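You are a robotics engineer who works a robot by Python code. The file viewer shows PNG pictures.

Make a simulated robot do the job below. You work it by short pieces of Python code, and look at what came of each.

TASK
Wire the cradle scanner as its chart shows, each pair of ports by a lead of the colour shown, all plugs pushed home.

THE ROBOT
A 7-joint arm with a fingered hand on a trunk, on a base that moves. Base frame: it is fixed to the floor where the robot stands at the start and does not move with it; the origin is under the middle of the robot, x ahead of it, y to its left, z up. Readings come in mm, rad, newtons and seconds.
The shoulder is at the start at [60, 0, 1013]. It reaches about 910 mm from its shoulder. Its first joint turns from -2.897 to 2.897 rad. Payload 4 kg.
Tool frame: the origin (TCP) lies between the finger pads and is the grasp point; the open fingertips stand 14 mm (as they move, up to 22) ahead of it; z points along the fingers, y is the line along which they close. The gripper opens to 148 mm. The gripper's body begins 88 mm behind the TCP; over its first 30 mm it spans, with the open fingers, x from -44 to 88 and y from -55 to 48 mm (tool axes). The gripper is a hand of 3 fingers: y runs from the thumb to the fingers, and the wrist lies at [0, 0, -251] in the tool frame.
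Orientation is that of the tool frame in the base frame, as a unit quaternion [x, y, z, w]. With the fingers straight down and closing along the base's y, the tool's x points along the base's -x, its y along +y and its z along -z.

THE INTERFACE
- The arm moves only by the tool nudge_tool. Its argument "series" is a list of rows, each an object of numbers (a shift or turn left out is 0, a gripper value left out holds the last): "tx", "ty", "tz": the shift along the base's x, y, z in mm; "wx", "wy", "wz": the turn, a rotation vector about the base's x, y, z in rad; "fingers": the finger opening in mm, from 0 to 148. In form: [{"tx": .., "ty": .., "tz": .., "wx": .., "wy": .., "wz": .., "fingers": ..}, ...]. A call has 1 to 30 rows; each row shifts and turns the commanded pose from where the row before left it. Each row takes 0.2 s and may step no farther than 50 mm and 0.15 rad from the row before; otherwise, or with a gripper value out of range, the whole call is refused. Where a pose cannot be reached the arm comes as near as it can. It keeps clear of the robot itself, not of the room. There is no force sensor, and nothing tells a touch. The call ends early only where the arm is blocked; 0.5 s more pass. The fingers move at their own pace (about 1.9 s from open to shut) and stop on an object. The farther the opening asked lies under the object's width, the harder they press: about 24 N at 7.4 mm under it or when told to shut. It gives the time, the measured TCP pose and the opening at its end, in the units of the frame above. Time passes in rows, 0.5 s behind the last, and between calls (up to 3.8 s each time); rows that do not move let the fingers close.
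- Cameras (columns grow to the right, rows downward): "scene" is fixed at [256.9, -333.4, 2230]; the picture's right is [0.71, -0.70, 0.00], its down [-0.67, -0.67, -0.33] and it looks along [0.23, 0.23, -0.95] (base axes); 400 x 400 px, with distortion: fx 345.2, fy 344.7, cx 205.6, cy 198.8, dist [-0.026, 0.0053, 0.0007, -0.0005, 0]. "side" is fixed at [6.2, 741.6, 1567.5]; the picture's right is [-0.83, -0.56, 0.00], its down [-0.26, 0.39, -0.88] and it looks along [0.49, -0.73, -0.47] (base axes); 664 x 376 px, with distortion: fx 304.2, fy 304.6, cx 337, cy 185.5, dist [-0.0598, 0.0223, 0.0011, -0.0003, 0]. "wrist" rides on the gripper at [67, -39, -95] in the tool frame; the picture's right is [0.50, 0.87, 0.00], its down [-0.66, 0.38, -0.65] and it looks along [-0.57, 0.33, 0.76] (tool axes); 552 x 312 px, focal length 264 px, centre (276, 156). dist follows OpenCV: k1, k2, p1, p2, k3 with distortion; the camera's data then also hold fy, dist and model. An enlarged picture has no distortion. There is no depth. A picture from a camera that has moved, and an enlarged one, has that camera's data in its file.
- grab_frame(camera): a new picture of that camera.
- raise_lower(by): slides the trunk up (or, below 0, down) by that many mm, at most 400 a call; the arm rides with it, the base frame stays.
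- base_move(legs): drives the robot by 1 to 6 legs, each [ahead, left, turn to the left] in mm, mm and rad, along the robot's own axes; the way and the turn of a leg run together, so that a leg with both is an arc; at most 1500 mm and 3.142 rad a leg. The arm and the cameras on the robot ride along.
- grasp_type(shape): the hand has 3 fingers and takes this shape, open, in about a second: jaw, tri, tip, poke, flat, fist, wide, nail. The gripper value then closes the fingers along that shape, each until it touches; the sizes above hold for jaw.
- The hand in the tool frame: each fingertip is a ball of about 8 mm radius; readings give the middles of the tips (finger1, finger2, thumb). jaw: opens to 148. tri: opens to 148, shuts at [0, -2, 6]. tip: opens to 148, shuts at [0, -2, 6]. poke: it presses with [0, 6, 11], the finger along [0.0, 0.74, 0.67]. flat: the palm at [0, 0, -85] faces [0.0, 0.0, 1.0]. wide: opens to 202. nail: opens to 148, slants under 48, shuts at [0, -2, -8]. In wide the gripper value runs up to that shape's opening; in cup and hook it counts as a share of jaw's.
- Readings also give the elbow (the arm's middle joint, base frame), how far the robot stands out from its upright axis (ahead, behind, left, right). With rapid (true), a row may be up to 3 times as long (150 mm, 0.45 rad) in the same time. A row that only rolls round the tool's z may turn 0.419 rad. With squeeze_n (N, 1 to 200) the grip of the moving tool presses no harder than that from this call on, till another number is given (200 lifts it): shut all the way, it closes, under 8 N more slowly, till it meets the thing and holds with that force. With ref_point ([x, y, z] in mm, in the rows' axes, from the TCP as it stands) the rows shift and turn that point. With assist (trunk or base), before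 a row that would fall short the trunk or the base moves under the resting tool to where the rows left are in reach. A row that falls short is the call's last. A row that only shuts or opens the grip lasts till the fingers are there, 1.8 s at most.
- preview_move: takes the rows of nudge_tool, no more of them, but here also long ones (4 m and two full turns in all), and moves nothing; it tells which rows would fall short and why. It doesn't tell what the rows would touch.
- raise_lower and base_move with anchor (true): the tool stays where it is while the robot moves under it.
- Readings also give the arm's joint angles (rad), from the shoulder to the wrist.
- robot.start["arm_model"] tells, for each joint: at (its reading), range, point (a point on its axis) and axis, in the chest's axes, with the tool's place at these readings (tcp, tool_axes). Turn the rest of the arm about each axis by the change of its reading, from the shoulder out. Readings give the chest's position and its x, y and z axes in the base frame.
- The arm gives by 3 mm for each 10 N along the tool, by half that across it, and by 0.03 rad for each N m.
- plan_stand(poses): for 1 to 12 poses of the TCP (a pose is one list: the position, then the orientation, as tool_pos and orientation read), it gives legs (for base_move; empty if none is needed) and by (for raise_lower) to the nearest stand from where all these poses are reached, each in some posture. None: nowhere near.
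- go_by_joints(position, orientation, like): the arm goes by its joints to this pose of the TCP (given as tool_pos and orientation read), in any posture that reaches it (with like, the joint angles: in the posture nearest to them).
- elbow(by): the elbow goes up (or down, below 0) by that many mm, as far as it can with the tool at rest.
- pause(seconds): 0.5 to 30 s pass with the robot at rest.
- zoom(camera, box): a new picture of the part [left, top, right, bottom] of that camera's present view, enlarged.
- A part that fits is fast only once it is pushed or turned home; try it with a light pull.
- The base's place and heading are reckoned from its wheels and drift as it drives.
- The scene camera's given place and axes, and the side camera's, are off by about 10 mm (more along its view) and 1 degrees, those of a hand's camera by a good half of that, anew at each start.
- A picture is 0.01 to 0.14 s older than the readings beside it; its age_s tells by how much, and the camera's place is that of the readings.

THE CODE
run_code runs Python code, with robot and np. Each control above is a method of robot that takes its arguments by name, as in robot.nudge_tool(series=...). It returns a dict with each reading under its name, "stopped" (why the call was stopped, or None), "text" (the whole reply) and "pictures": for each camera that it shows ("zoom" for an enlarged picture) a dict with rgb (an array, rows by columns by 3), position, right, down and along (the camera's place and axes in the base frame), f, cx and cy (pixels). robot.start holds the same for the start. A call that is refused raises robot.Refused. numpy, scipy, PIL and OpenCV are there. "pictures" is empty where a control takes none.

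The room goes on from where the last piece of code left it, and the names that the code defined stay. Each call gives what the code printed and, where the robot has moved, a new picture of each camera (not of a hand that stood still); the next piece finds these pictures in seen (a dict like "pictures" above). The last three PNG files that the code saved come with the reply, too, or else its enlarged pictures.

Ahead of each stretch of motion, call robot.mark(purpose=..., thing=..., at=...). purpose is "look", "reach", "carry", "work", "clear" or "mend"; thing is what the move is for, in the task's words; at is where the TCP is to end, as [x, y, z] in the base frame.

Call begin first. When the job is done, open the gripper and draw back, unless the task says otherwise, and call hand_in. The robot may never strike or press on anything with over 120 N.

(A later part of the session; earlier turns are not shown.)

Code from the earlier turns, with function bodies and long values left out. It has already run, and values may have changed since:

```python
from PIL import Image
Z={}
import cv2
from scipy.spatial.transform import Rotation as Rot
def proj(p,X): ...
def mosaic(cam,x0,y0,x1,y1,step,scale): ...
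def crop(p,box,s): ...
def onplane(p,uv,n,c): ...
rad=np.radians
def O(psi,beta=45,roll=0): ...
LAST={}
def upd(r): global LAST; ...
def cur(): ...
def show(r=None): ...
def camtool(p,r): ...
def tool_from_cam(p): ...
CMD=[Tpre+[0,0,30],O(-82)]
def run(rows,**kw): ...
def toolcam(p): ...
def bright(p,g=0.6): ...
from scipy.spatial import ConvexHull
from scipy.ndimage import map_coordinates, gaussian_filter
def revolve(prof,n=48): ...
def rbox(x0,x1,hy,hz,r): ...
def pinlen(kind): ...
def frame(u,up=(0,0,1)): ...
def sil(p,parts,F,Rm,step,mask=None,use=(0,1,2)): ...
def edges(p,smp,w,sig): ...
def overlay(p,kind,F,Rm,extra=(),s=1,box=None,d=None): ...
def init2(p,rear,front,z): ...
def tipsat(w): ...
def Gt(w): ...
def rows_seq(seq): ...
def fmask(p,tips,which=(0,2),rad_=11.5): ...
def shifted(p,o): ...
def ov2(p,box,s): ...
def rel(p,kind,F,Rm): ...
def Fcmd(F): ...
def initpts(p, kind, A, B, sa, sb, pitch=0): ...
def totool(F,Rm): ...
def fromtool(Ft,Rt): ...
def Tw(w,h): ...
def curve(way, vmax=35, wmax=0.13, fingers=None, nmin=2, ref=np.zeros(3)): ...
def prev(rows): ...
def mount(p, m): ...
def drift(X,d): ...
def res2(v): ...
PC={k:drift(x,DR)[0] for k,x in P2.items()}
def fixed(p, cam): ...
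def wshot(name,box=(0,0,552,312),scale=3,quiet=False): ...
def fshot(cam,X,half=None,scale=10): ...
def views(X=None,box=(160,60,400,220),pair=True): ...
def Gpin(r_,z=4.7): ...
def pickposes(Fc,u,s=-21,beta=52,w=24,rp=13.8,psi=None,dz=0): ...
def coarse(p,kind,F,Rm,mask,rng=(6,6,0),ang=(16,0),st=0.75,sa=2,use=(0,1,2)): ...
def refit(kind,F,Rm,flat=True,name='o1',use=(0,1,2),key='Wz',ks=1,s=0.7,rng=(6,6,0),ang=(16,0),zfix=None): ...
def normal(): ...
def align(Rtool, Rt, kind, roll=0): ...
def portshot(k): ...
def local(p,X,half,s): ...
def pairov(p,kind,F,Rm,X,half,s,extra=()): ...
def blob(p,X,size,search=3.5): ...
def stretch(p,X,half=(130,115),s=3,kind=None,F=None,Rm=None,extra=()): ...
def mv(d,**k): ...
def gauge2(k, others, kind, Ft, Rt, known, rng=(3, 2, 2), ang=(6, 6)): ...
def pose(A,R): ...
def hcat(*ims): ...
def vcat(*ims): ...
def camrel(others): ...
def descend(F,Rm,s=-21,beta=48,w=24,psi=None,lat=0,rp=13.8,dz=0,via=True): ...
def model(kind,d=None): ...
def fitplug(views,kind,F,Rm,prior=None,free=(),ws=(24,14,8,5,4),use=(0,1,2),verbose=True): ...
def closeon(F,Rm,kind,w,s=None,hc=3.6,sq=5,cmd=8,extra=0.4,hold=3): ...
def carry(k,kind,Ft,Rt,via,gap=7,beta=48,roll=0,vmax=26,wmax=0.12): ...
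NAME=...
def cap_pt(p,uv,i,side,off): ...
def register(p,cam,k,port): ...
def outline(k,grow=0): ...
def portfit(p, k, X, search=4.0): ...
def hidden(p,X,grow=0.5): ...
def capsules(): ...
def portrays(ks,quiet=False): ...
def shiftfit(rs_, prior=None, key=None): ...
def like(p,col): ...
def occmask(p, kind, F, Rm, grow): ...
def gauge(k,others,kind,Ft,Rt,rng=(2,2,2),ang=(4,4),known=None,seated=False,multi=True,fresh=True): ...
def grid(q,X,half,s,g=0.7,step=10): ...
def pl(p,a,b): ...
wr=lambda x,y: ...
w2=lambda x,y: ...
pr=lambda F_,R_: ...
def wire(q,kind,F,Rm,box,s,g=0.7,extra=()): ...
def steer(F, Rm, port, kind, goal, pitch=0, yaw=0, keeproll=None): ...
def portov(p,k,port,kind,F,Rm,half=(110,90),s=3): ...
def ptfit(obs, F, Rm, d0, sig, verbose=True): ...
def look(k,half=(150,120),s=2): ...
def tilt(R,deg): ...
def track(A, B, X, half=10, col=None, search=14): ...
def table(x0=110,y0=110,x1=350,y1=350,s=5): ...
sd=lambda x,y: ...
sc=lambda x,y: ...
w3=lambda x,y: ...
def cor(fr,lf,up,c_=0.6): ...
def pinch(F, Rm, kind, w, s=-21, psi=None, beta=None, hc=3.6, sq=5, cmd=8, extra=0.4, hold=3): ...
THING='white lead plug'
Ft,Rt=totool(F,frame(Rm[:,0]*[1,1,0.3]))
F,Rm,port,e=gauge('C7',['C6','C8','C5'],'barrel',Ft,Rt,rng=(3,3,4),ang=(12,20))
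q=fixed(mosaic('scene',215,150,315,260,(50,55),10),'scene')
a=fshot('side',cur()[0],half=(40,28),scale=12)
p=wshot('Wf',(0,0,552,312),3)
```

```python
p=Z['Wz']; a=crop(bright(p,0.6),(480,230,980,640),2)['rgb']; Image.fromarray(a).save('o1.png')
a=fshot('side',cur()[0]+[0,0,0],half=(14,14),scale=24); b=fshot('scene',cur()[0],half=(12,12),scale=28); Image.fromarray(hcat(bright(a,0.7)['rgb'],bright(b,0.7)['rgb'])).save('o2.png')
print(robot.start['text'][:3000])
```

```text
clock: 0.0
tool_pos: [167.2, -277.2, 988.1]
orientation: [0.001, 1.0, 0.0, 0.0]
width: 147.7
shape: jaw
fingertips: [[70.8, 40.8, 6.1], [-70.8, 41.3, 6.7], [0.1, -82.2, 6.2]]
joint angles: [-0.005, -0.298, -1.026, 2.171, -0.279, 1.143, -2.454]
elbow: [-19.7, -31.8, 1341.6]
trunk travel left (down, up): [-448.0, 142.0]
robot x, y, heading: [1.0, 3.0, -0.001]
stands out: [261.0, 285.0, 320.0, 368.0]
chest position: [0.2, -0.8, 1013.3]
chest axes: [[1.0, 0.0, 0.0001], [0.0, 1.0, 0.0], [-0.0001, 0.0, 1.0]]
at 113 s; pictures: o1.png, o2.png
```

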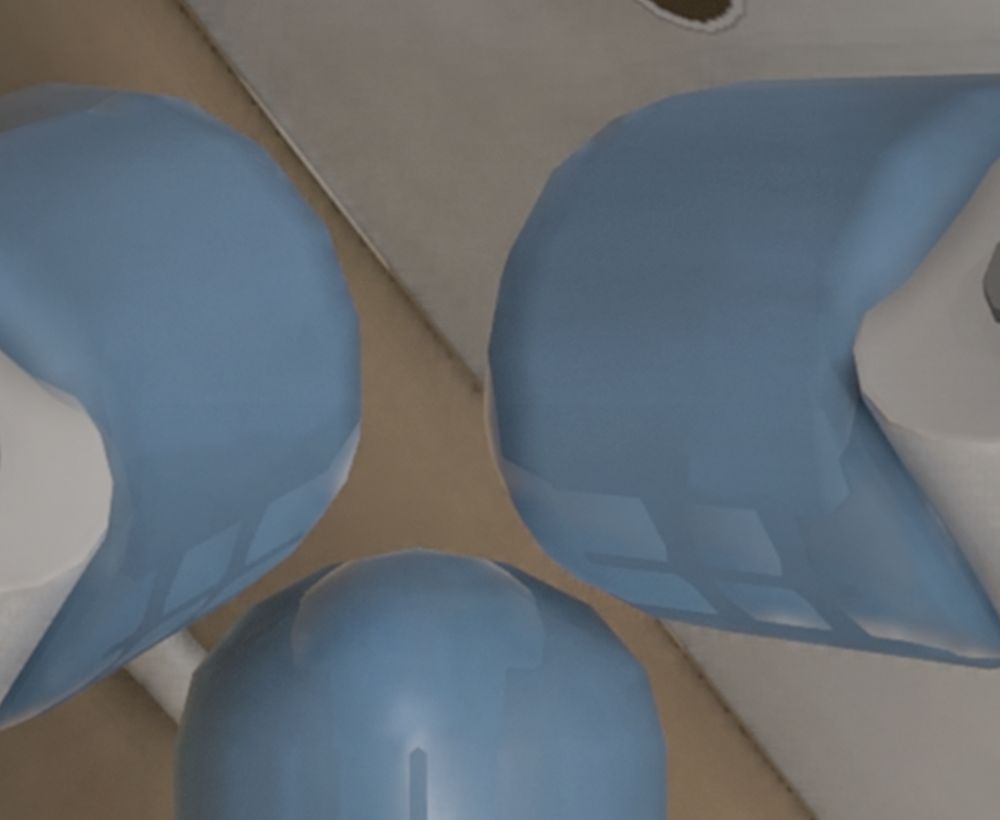

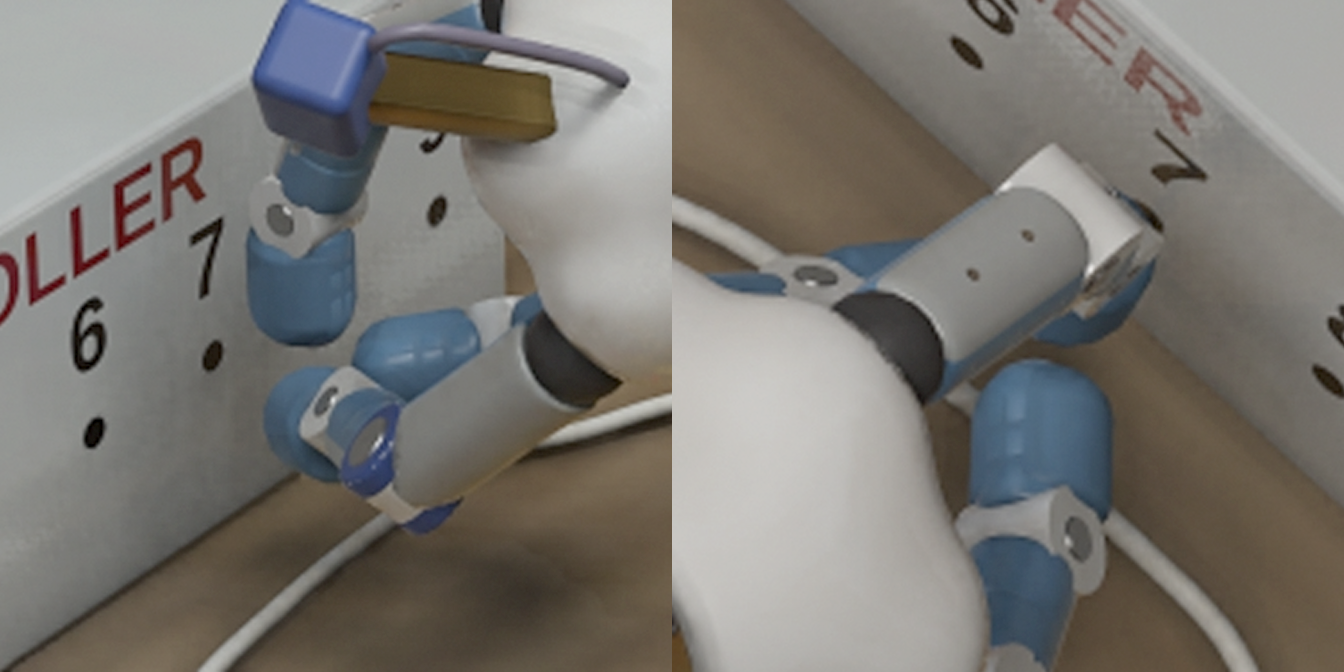

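```python
q=Z['T']; Fw,Rw=init2(q,(230,290),(208,224),845.8); print(Fw,np.degrees(np.arctan2(Rw[1,0],Rw[0,0])))
T1=np.array([680,-150,915.]); R1=O(45,38)
robot.mark(purpose='mend',thing='white lead plug, fallen back on the table',at=T1.tolist())
rows=curve([(CMD[0]+[-18,6,8],O(8,46)),(T1,R1)],vmax=28,wmax=0.14); prev(rows); run(rows)
upd(robot.grasp_type(shape='nail')); show()
T2=np.array([700,-112,884.]); R2=O(55,35)
run(curve([(T2,R2)],vmax=9,fingers=26)); show()
p=wshot('Wf',(0,0,552,312),3); Image.fromarray(bright(p,0.7)['rgb']).resize((1242,702)).save('o1.png')
a=fshot('side',cur()[0]+[0,-10,10],half=(22,20),scale=16); b=fshot('scene',cur()[0]+[0,-10,10],half=(20,20),scale=16); Image.fromarray(hcat(bright(a,0.7)['rgb'],bright(b,0.7)['rgb'])).save('o2.png')
```

```text
[754.29 -23.73 845.8 ] 60.18947094946139
preview: every row is in reach
fingertips at the last pose, as now bent (base frame): [[689.0, -140.0, 918.0], [686.0, -156.0, 906.0], [672.0, -142.0, 907.0]]
cmd [ 680. -150.  915.] meas-cmd [0.8 0.3 0.2] [ 0.11  0.05 -0.18]
t 115.9 pos [680.7, -148.4, 915.3] w 140.8 tips [[66.8, 38.2, 8.5], [-65.6, 37.8, 8.1], [0.3, -79.4, 7.5]] q [ 45.  38.  71.  95. -26.  38.  42.] elbow [293.2, -415.5, 1168.8] base [47.8, -281.6, -0.004] chest [53.1, -285.9, 913.9]
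cmd [ 700. -112.  884.] meas-cmd [-0.1  0.7 -0.5] [ 0.   -0.19 -0.4 ]
t 117.8 pos [699.9, -111.3, 883.5] w 46.2 tips [[21.5, 11.9, -8.2], [-21.5, 12.2, -8.5], [-0.2, -33.2, -4.6]] q [ 34.  47.  68.  85. -29.  45.  34.] elbow [340.4, -398.8, 1135.0] base [47.8, -281.6, -0.004] chest [53.1, -285.9, 913.9]
camTCP-cmd [-1.14  0.33  0.25] [-0.03 -0.18 -0.24]
at 118 s; pictures: scene, wrist, side, o1.png, o2.png
```

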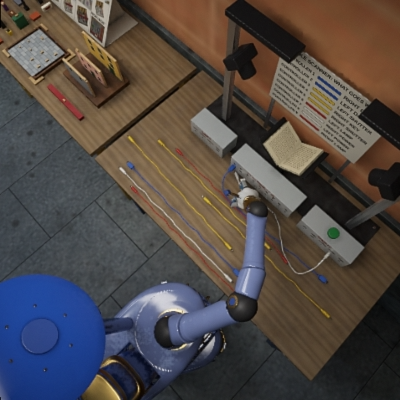

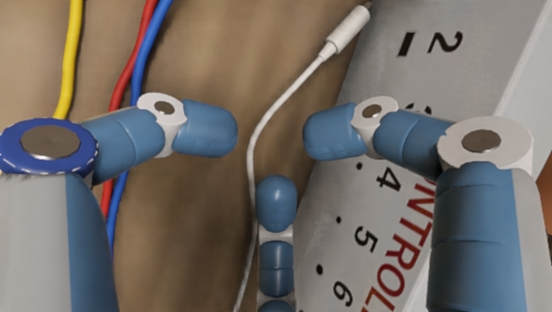

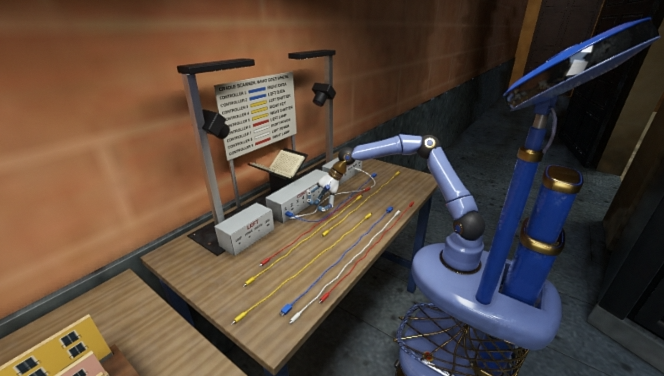

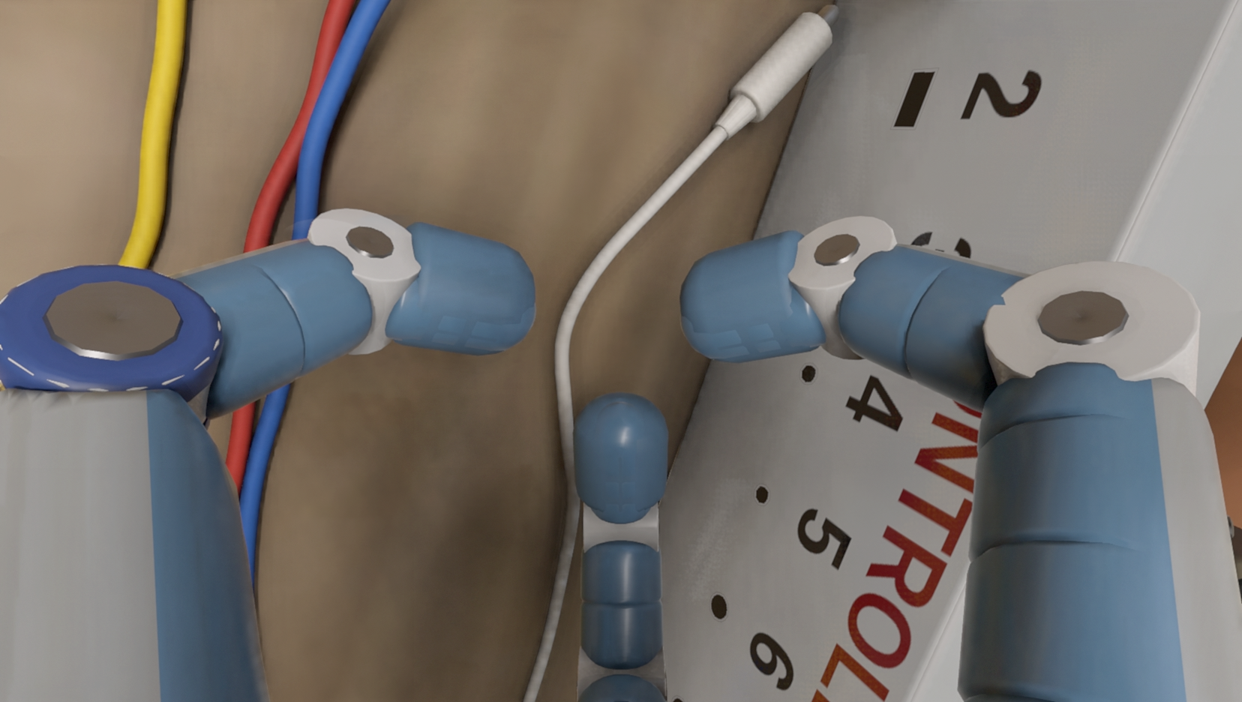

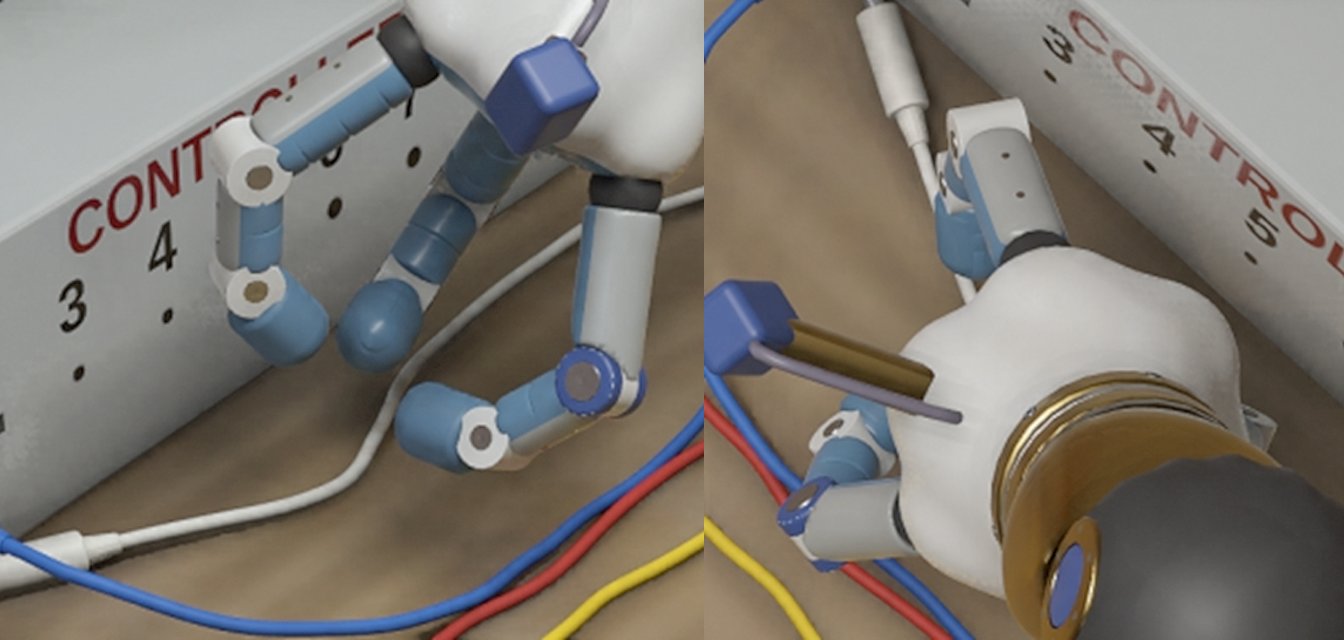

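```python
r=robot.grab_frame(camera='wrist'); print([k for k in r.keys()]); print(r['text'][:600])
p=Z['Wf']; q=toolcam(p)
ER_=np.array([[.866,.5,0],[-.866,.5,0],[0,-1,0]]); 
def infinger(i,uv,off):
    et=np.cross([0,0,1],ER_[i]); sg=np.sign(np.array(q['position'])@et)
    X=onplane(q,np.array(uv)*3/2.25,et*sg,off); return round(X@ER_[i],1),round(X[2],1)
for off in (8,9,10,11): print(off,'f1 j3',infinger(0,(837,249),off),'j2',infinger(0,(1083,316),off+1),'th j3',infinger(2,(369,242),off),'j2',infinger(2,(113,316),off+1))
print('f1 end',infinger(0,(681,290),0),'th end',infinger(2,(535,290),0))
```

```text
['stopped', 'text', 'taken', 'pictures']
taken
8 f1 j3 (np.float64(41.8), np.float64(-12.5)) j2 (np.float64(59.7), np.float64(-42.1)) th j3 (np.float64(47.6), np.float64(-15.3)) j2 (np.float64(63.6), np.float64(-44.6))
9 f1 j3 (np.float64(41.7), np.float64(-13.8)) j2 (np.float64(59.3), np.float64(-43.0)) th j3 (np.float64(47.5), np.float64(-16.7)) j2 (np.float64(63.1), np.float64(-45.4))
10 f1 j3 (np.float64(41.7), np.float64(-15.2)) j2 (np.float64(58.9), np.float64(-43.8)) th j3 (np.float64(47.3), np.float64(-18.0)) j2 (np.float64(62.7), np.float64(-46.3))
11 f1 j3 (np.float64(41.6), np.float64(-16.6)) j2 (np.float64(58.5), np.float64(-44.7)) th j3 (np.float64(47.1), np.float64(-19.4)) j2 (np.float64(62.2), np.float64(-47.1))
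f1 end (np.float64(13.2), np.float64(7.2)) th end (np.float64(19.7), np.float64(2.5))
at 118 s; pictures: none, as the robot has not moved
```

```python
p=Z['Wf']
for nm,pts in (('white',[(815,25),(748,105),(720,130),(640,220),(575,300),(562,370),(572,470),(560,600),(530,700)]),('blue',[(372,5),(320,110),(306,200),(270,420),(247,560)])):
    print(nm,[onplane(p,np.array(x)*3/2.25,(0,0,1),842.5)[:2].round(0).tolist() for x in pts])
upd(robot.pause(seconds=0.5)); show(); p=wshot('Wf',(0,0,552,312),3); Image.fromarray(bright(p,0.7)['rgb']).resize((1242,702)).save('o1.png')
a=fshot('side',cur()[0]+[0,-10,10],half=(22,20),scale=16); b=fshot('scene',cur()[0]+[0,-10,10],half=(20,20),scale=16); Image.fromarray(hcat(bright(a,0.7)['rgb'],bright(b,0.7)['rgb'])).save('o2.png')
```

```text
white [[759.0, -21.0], [744.0, -49.0], [738.0, -58.0], [721.0, -88.0], [709.0, -113.0], [711.0, -132.0], [724.0, -162.0], [734.0, -208.0], [735.0, -247.0]]
blue [[648.0, -65.0], [643.0, -87.0], [644.0, -105.0], [645.0, -153.0], [646.0, -188.0]]
t 118.8 pos [699.8, -111.3, 883.6] w 25.7 tips [[16.3, 10.3, -7.4], [-17.1, 9.5, -8.0], [-0.2, -20.6, -8.9]] q [ 34.  47.  68.  85. -29.  45.  34.] elbow [340.4, -398.8, 1135.0] base [47.8, -281.6, -0.004] chest [53.1, -285.9, 913.9]
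camTCP-cmd [-1.23  0.33  0.26] [-0.03 -0.18 -0.24]
at 119 s; pictures: scene, wrist, side, o1.png, o2.png
```

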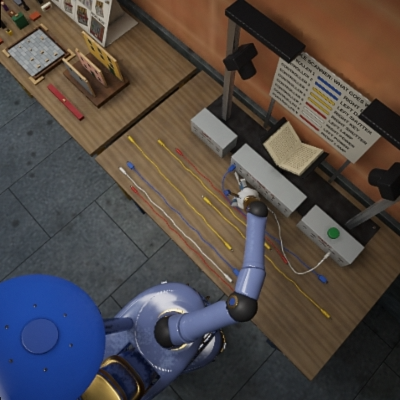

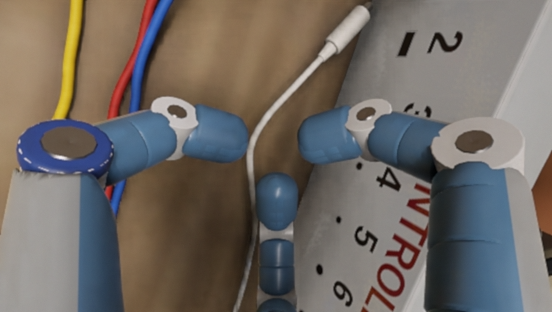

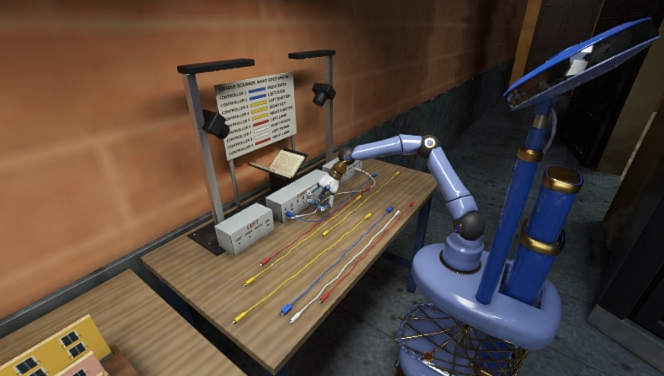

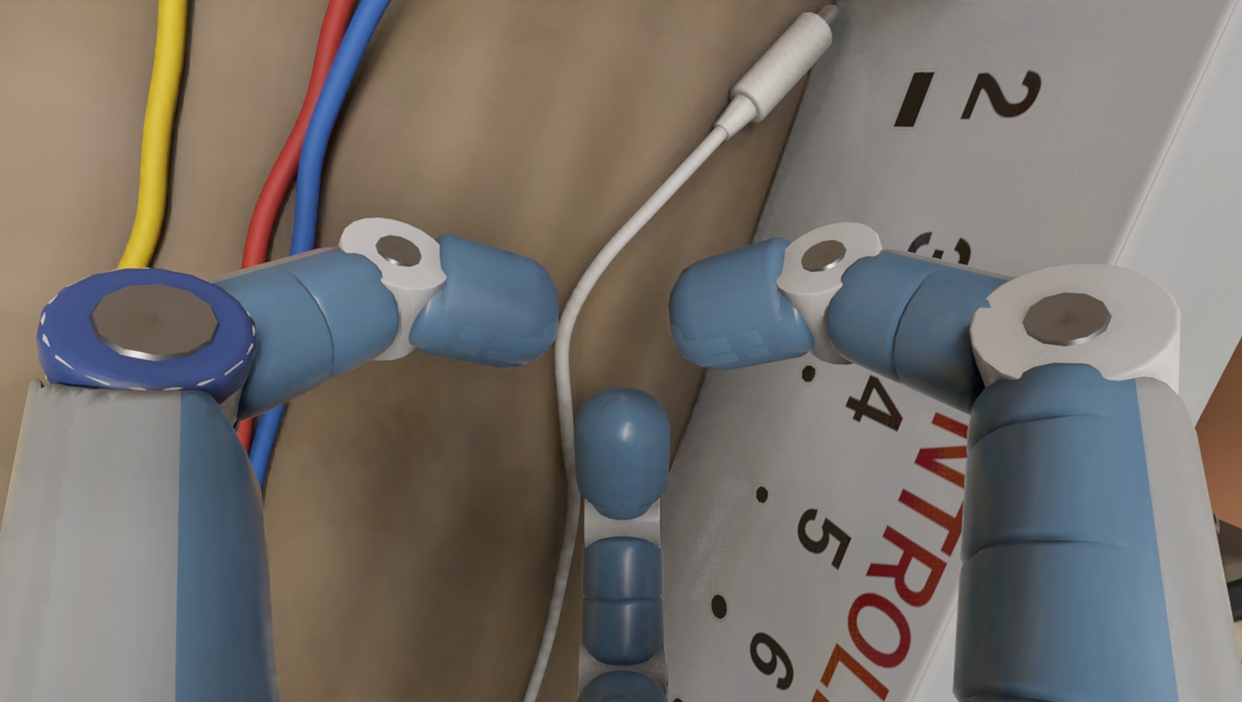

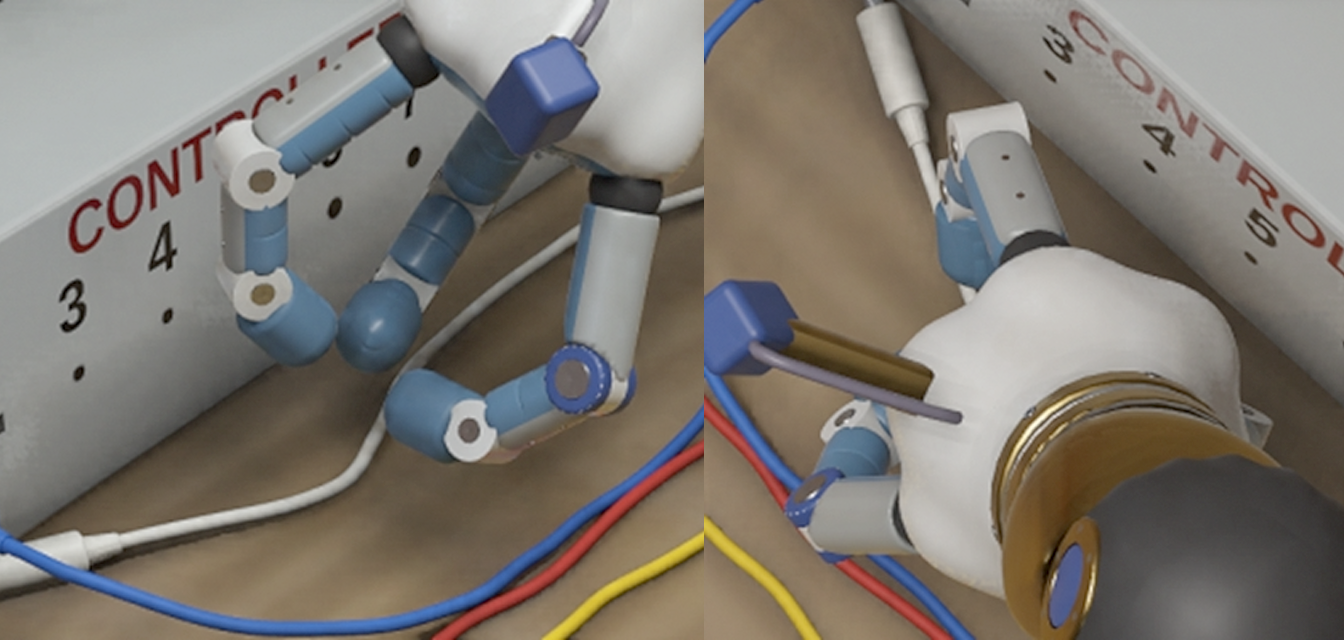

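```python
def tipsN(w):
    r_=max((w+4.3)/1.5,w/2+6.7); return ER_*r_+[0,0,-8.2]
def rollL(R,psi,deg): return Rot.from_rotvec(np.array([np.cos(rad(psi)),np.sin(rad(psi)),0])*rad(deg)).as_matrix()@R
w=17; t2=tipsN(w)[1]; Rs=rollL(O(60,18),60,10); P2=np.array([723.,-121,849.6]); Pe=np.array([668.,-132,849.6])
robot.mark(purpose='mend',thing='white lead: draw its plug away from the controller',at=(Pe-Rs@t2).tolist())
rows=curve([(P2+[0,0,12],Rs),(P2,Rs)],vmax=12,wmax=0.13,fingers=w,ref=t2); run(rows); show()
run(curve([(Pe,Rs)],vmax=13,ref=t2)); show()
q=fixed(mosaic('scene',215,150,275,220,(60,70),10),'scene'); Z['T']=q; a=fshot('side',cur()[0]+[20,20,0],half=(32,24),scale=11); Image.fromarray(hcat(bright(a,0.7)['rgb'],bright(q,0.8)['rgb'])).save('o2.png')
p=wshot('Wf',(0,0,552,312),3); Image.fromarray(bright(p,0.7)['rgb']).resize((1242,702)).save('o1.png')
```

```text
cmd [ 715.83 -105.59  846.52] meas-cmd [-1.23 -0.51 -0.42] [ 0.26 -0.19 -0.01]
t 120.3 pos [714.6, -106.1, 846.1] w 16.4 tips [[14.3, 8.1, -7.7], [-12.2, 8.0, -7.6], [0.3, -15.4, -8.3]] q [ 13.  60.  59.  50. -30.  78.  28.] elbow [412.2, -324.6, 1065.6] base [47.8, -281.6, -0.004] chest [53.0, -285.8, 913.9]
cmd [ 660.83 -116.59  846.52] meas-cmd [-1.33 -0.21 -0.42] [ 0.18 -0.26 -0.02]
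t 121.9 pos [659.5, -116.8, 846.1] w 17.1 tips [[14.3, 8.1, -7.7], [-14.0, 7.6, -7.9], [0.3, -15.4, -8.3]] q [ 24.  52.  63.  73. -28.  69.  32.] elbow [376.3, -369.1, 1107.8] base [47.8, -281.6, -0.004] chest [53.2, -286.1, 911.6]
camTCP-cmd [-1.96  0.6   1.44] [ 0.17 -0.24 -0.08]
at 122 s; pictures: scene, wrist, side, o2.png, o1.png
```

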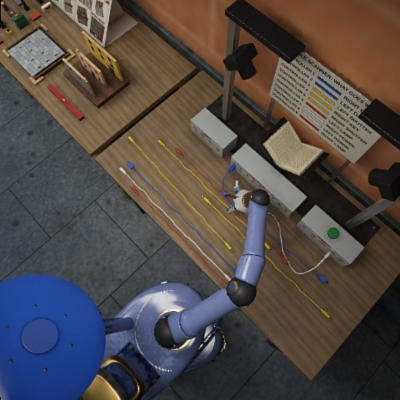

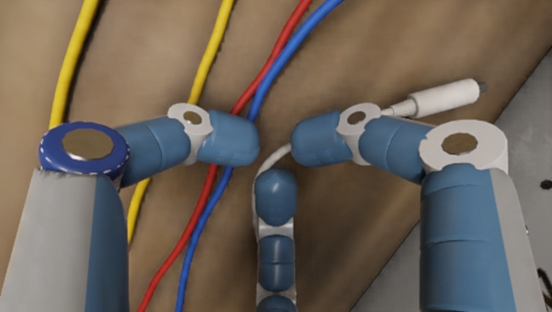

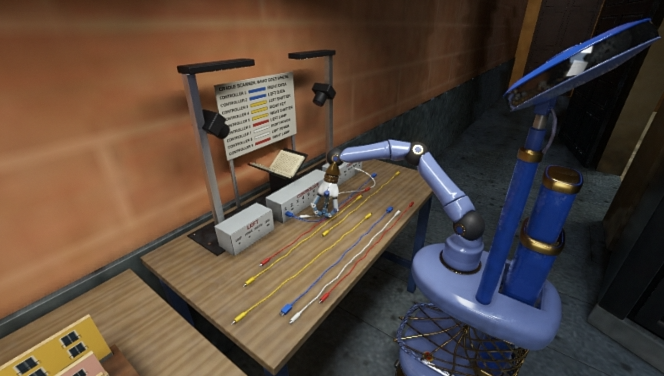

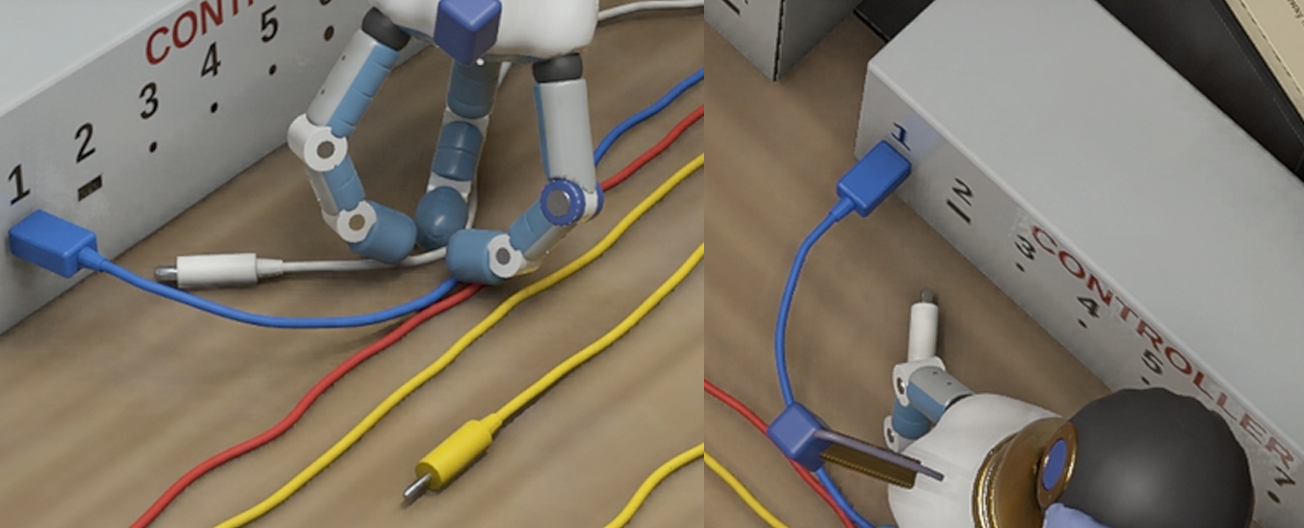

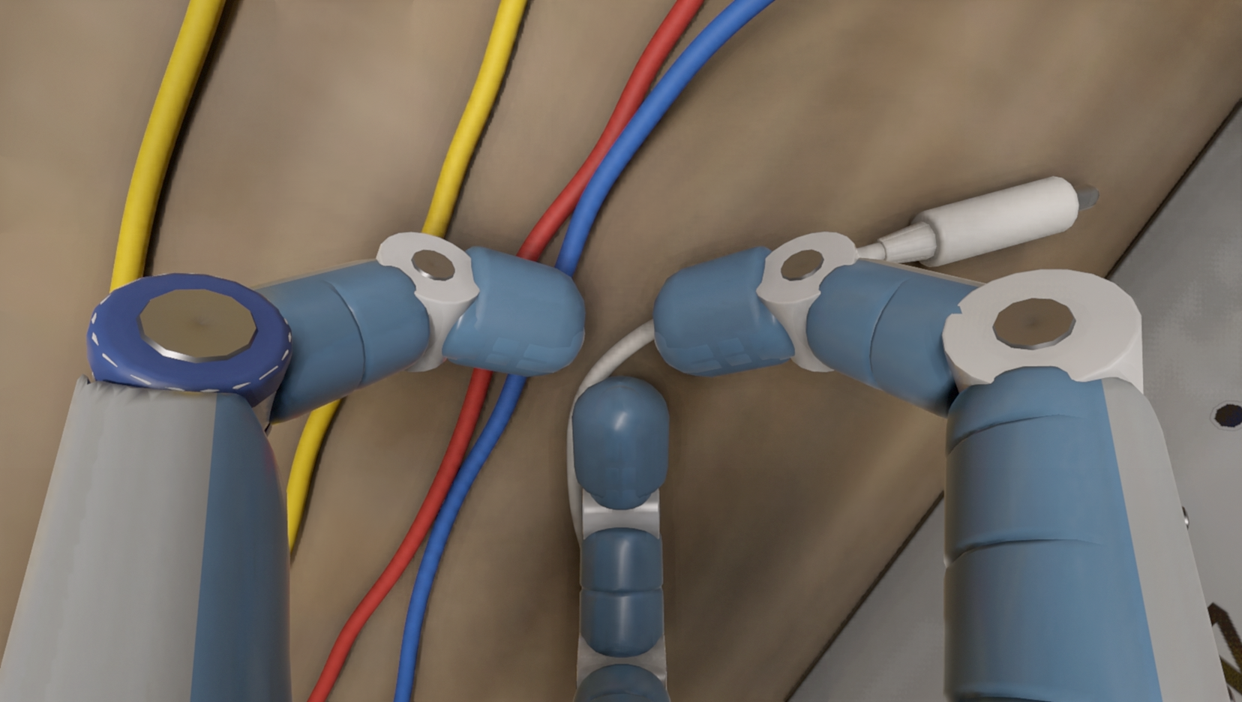

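```python
p=Z['Wf']; Fw,Rw=init2(p,(925*4/3,238*4/3),(1068*4/3,202*4/3),845.8); Fw,Rw=refit('barrel',Fw,Rw,key='Wf',ks=0.5,name=None,rng=(3,3,0),ang=(6,0))
def GN(w): return tipsN(w)[1:].mean(0)
psi=np.degrees(np.arctan2(Rw[1,0],Rw[0,0])); w=26; Rh=O(psi,32); Gh=Fw+Rw[:,0]*-30+Rw[:,1]*3; Gh[2]=862
robot.mark(purpose='reach',thing='white lead, free plug',at=(Gh-Rh@GN(w)).tolist())
g0=CMD[0]+CMD[1]@GN(w)
run(curve([(g0+[12,6,14],rollL(O(56,22),56,6)),(Gh+[0,0,2],Rh)],vmax=16,fingers=w,ref=GN(w))); show()
p=wshot('Wz',(160,60,400,220),6); Image.fromarray(overlay(p,'barrel',Fw,Rw,s=0.7)).save('o1.png')
```

```text
fit n 195 med 0.02 in 0.99 {}
F [731.62 -53.32 846.64] u [0.78 0.63 0.  ] psi 39.1
[[ -82.95    0.11   13.62]
 [-100.63  -19.69    3.81]
 [-109.41    5.38    9.1 ]]
cmd [716.47 -61.77 862.4 ] meas-cmd [-2.27  2.57  0.8 ] [ 0.28 -0.12 -0.12]
t 123.8 pos [714.2, -59.2, 863.2] w 26.4 tips [[18.5, 11.0, -8.7], [-19.3, 10.8, -7.7], [0.1, -21.3, -8.6]] q [ 17.  42.  52.  83. -34.  39.  60.] elbow [353.6, -332.4, 1149.0] base [47.8, -281.6, -0.004] chest [53.2, -286.0, 911.7]
camTCP-cmd [-2.02  1.85  2.17] [ 0.31 -0.2  -0.2 ]
at 124 s; pictures: scene, wrist, side, o1.png
```

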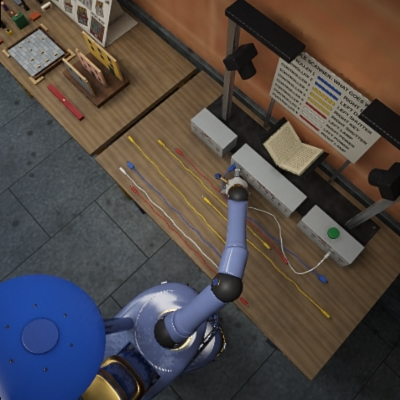

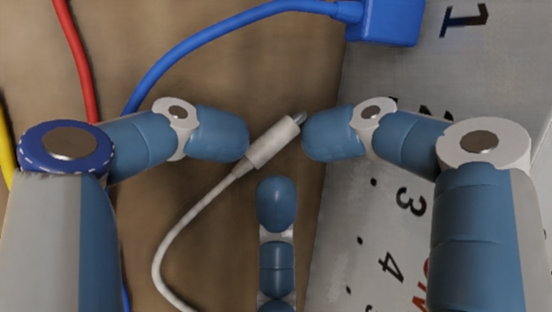

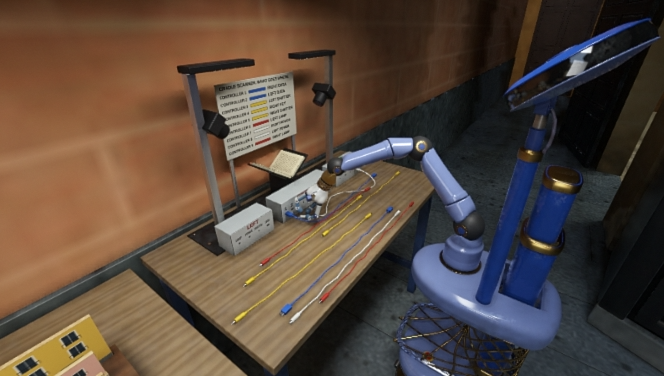

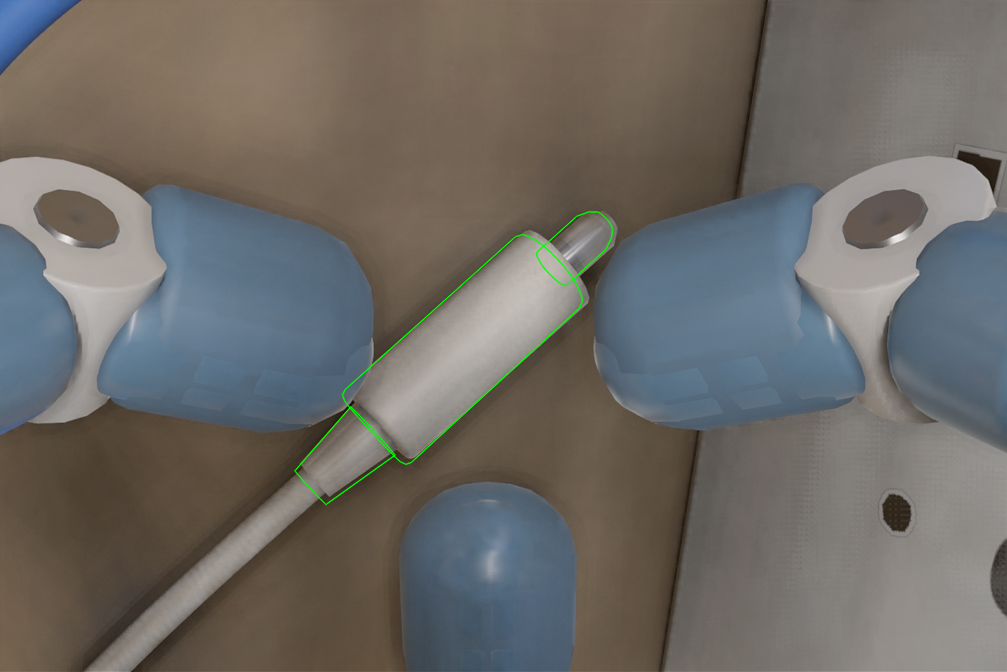

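```python
def fmask(p,tips,which=(0,2),rad_=11.5):
    q=toolcam(p); m=np.zeros(p['rgb'].shape[:2],np.uint8); sph=rbox(-1,1,1,1,1)[:144]; nail=LAST.get('shape')=='nail'
    for i in which:
        t=np.array(tips[i]); er=ER_[i]; ez=np.array([0,0,1.]); et=np.cross(ez,er)
        if nail: j3=t+er*17-ez*6; j2=er*(43+0.66*(t@er))-ez*43
        else: j3=t+er*13-ez*14; j2=er*(30+0.62*(t@er))-ez*34
        for A,B,ra in ((t,j3,8.8),(j3,j2,9.5)):
            pts=np.vstack([c+et*s_+sph*ra for c in (A,B) for s_ in(-2.6,2.6)])
            uv=proj(q,pts); cv2.fillConvexPoly(m,uv[ConvexHull(uv).vertices].astype(np.int32),1)
    return m
print(LAST.get('shape')); F,Rm=refit('barrel',Fw,Rw,rng=(3,3,1),ang=(4,0),name=None)
def place(F,Rm,w,s,h,beta=None,lat=0,psi=None):
    # commanded pose that puts the middle of the two lower nail tips at (s,lat,h) in the plug's level axes
    T,R=tool_from_cam(Z['Wz']); Fr=frame(Rm[:,0]*[1,1,0]); e1=R@ER_[0]
    ps=np.degrees(np.arctan2(Rm[1,0],Rm[0,0])) if psi is None else psi; b=np.degrees(np.arcsin(e1[2])) if beta is None else beta
    Rw=O(ps,b); Rcmd=Rw@R.T@CMD[1]; G=F+Rm[:,0]*s+Fr@np.array([0,lat,h])
    return G-T+CMD[0]-Rw@GN(w),Rcmd
T1,R1=place(F,Rm,26,-26,4.0)
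run(curve([(T1+[0,0,5],R1),(T1,R1)],vmax=7)); show(); p=wshot('Wz',(160,60,400,220),6); F,Rm=refit('barrel',F,Rm,rng=(3,3,1),ang=(4,0))
a=fshot('side',F-Rm[:,0]*20,half=(20,14),scale=20); Image.fromarray(bright(a,0.7)['rgb']).save('o2.png')
```

```text
nail
fit n 151 med 0.49 in 0.93 {}
F [732.65 -53.07 846.48] u [ 0.79  0.61 -0.  ] psi 37.9
[[ -5.09   5.7   36.95]
 [-31.94 -13.47  18.46]
 [-32.44  24.02  19.7 ]]
cmd [724.35 -62.95 846.82] meas-cmd [-3.15  1.35  0.48] [0.21 0.14 0.12]
t 124.8 pos [721.2, -61.6, 847.3] w 26.4 tips [[18.5, 11.0, -8.7], [-17.9, 11.4, -8.5], [0.1, -21.3, -8.6]] q [ 15.  43.  51.  82. -35.  39.  61.] elbow [360.7, -326.4, 1141.6] base [47.8, -281.6, -0.004] chest [53.3, -286.0, 911.7]
camTCP-cmd [-1.28  0.07  2.09] [0.1  0.16 0.17]
fit n 168 med 0.13 in 0.92 {}
F [734.09 -54.41 845.95] u [0.79 0.62 0.  ] psi 38.2
[[ -0.22  -0.12  21.72]
 [-26.7  -18.67   4.99]
 [-27.43  18.65   4.71]]
at 125 s; pictures: scene, wrist, side, o1.png, o2.png
```

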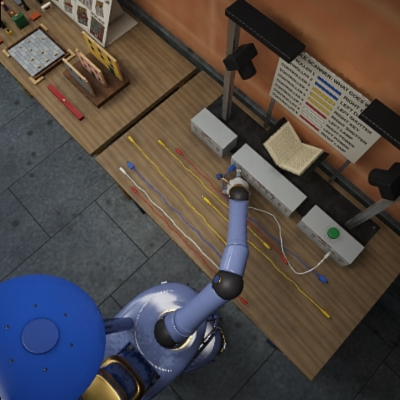

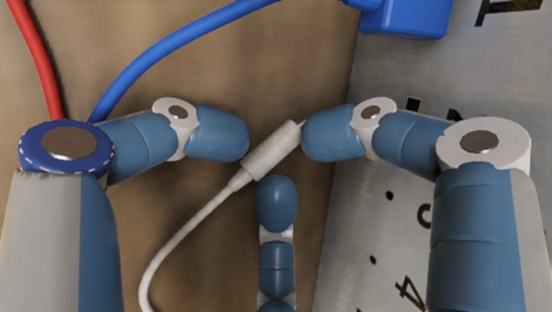

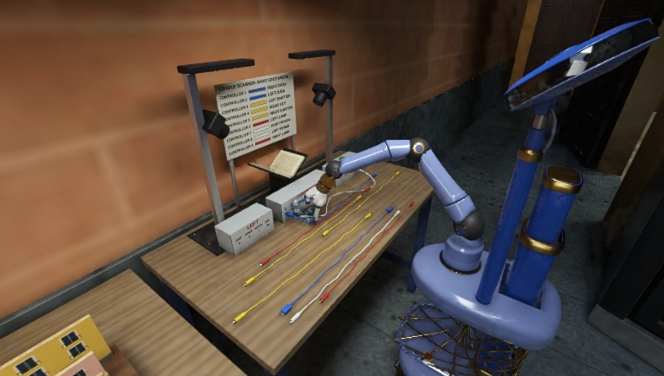

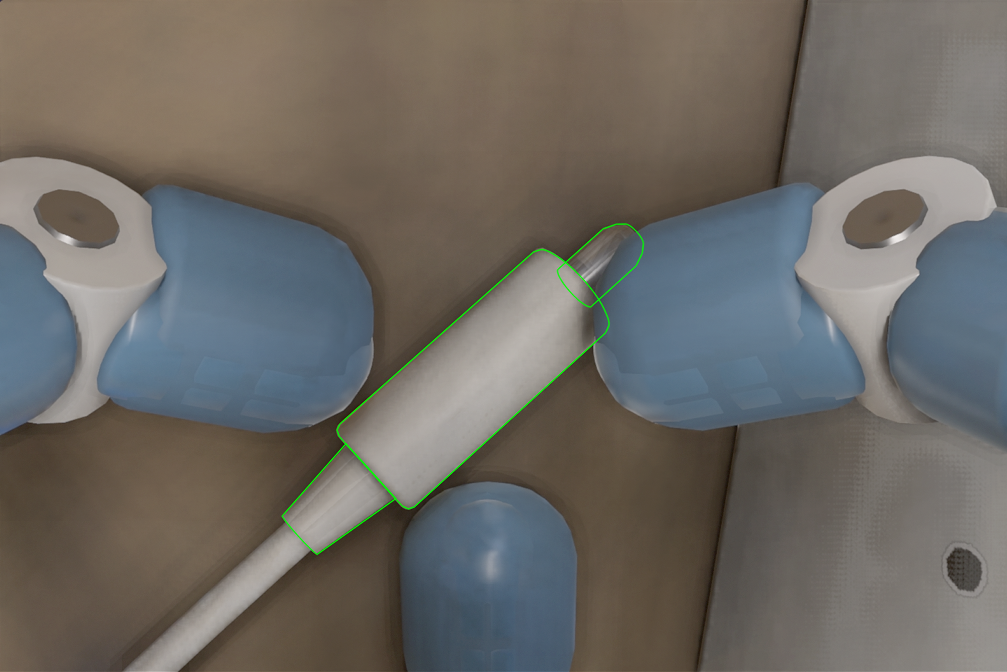

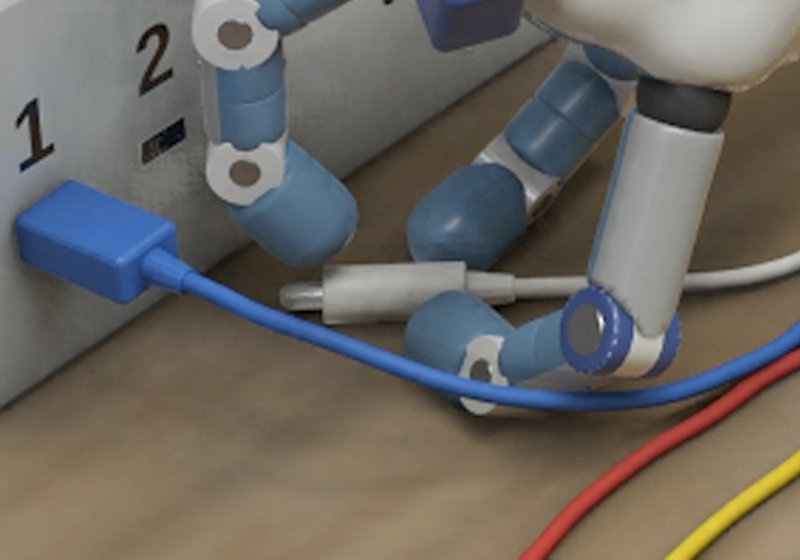

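```python
A0=Z['Wz']; Ft0,Rt0=totool(F,Rm); tp0=np.array(LAST['fingertips'])
run([dict(tz=-2.),dict(tz=-1.5)]); show(); p=wshot('Wz',(160,60,400,220),6); F,Rm=refit('barrel',F,Rm,rng=(2,2,1),ang=(2,0))
Ft,Rt=totool(F,Rm); print('plug moved in the hand by',(Ft-Ft0)@Rt0)
def flow(A,B,c,h=40,s=25):
    g=lambda q:gaussian_filter(q['rgb'].astype(np.float32).mean(-1),1)
    a=g(A)[c[1]-h:c[1]+h,c[0]-h:c[0]+h]; b=g(B)[c[1]-h-s:c[1]+h+s,c[0]-h-s:c[0]+h+s]
    m=cv2.matchTemplate(b,a,cv2.TM_CCOEFF_NORMED); y,x=np.unravel_index(m.argmax(),m.shape); return x-s,y-s
print('thumb knuckle',flow(A0,p,(110,310)),'tip',flow(A0,p,(500,400)),'f2 tip',flow(A0,p,(700,720)),'f1',flow(A0,p,(1265,310)))
```

```text
cmd [724.35 -62.95 843.32] meas-cmd [-1.75  0.45  3.58] [0.24 0.15 0.03]
t 125.5 pos [722.6, -62.5, 846.9] w 26.4 tips [[18.5, 11.0, -8.7], [-17.9, 11.4, -8.5], [-0.2, -21.0, -9.0]] q [ 15.  44.  51.  82. -35.  39.  61.] elbow [360.8, -325.8, 1137.7] base [47.7, -281.6, -0.004] chest [52.8, -286.2, 911.8]
camTCP-cmd [-1.07  0.08  4.94] [0.16 0.26 0.17]
fit n 168 med 0.04 in 0.96 {}
F [734.27 -54.26 846.12] u [0.78 0.62 0.  ] psi 38.3
[[ -0.25  -0.28  20.89]
 [-26.77 -18.77   4.16]
 [-27.77  18.13   4.23]]
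plug moved in the hand by [0.06 0.13 0.83]
thumb knuckle (np.int64(5), np.int64(4)) tip (np.int64(5), np.int64(5)) f2 tip (np.int64(6), np.int64(-1)) f1 (np.int64(0), np.int64(0))
at 126 s; pictures: scene, wrist, side, o1.png
```

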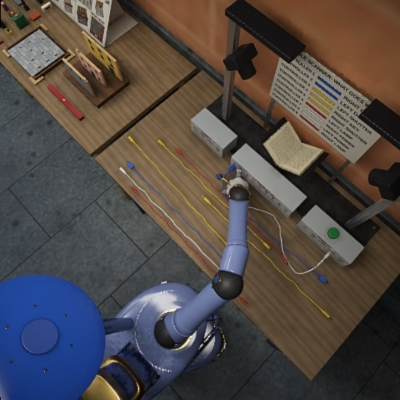

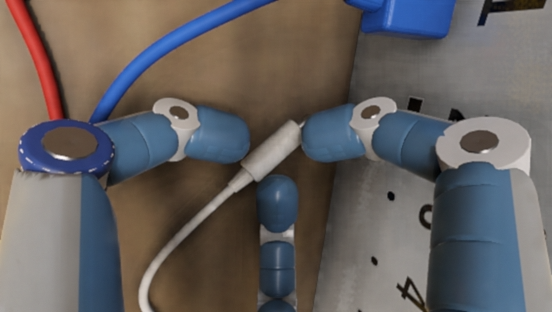

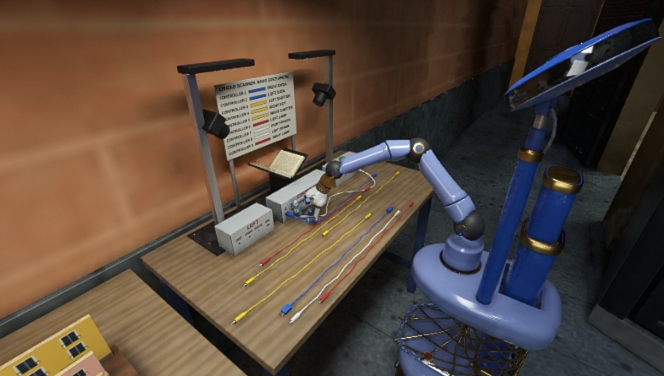

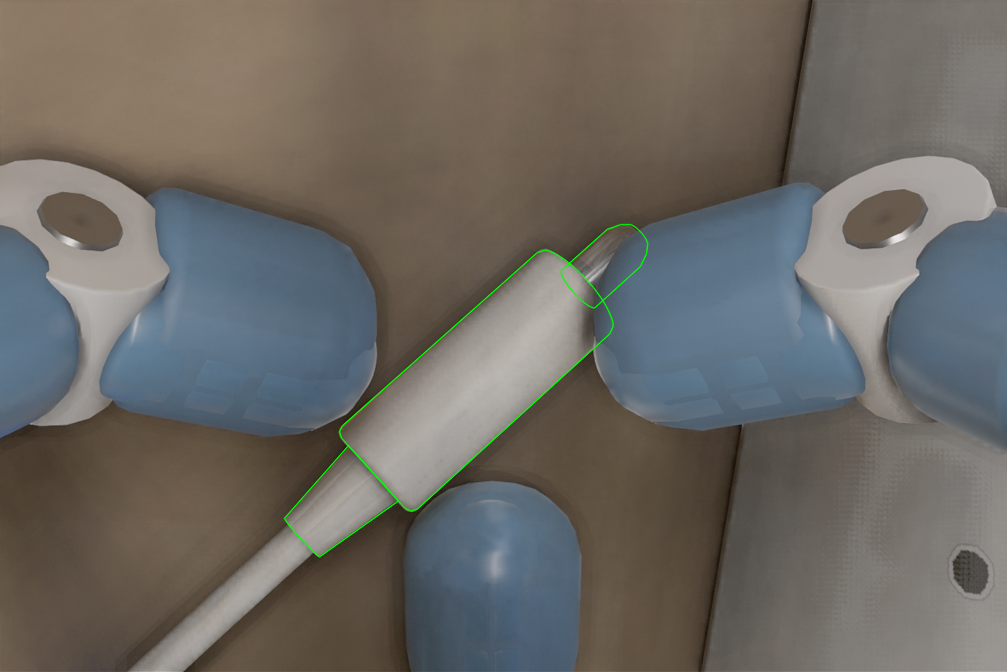

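```python
run([dict(fingers=9,tz=0.),dict(tz=-0.4),dict(tz=-0.3),dict(tz=0.),dict(tz=0.)],squeeze_n=5); show(); p=wshot('Wz',(160,60,400,220),6); F,Rm=refit('barrel',F,Rm,flat=False,rng=(3,3,3),ang=(6,8))
a=fshot('side',F-Rm[:,0]*20,half=(20,14),scale=20); Image.fromarray(bright(a,0.7)['rgb']).save('o2.png')
```

```text
cmd [724.35 -62.95 842.62] meas-cmd [-0.95  1.55  3.48] [0.3  0.05 0.03]
t 126.7 pos [723.4, -61.4, 846.1] w 13.9 tips [[9.8, 5.3, -10.1], [-11.0, 7.3, -8.8], [-0.4, -15.3, -9.0]] q [ 15.  44.  50.  82. -35.  38.  61.] elbow [360.6, -325.3, 1138.3] base [47.8, -281.6, -0.004] chest [52.8, -286.1, 911.7]
camTCP-cmd [-0.86  0.99  3.5 ] [0.2  0.07 0.12]
fit n 127 med 0.45 in 0.91 {}
F [733.75 -53.31 844.88] u [0.78 0.63 0.01] psi 38.7
[[ -9.13  -0.07  15.83]
 [-23.08 -12.08   5.86]
 [-24.8   12.81   4.96]]
at 127 s; pictures: scene, wrist, side, o1.png, o2.png
```

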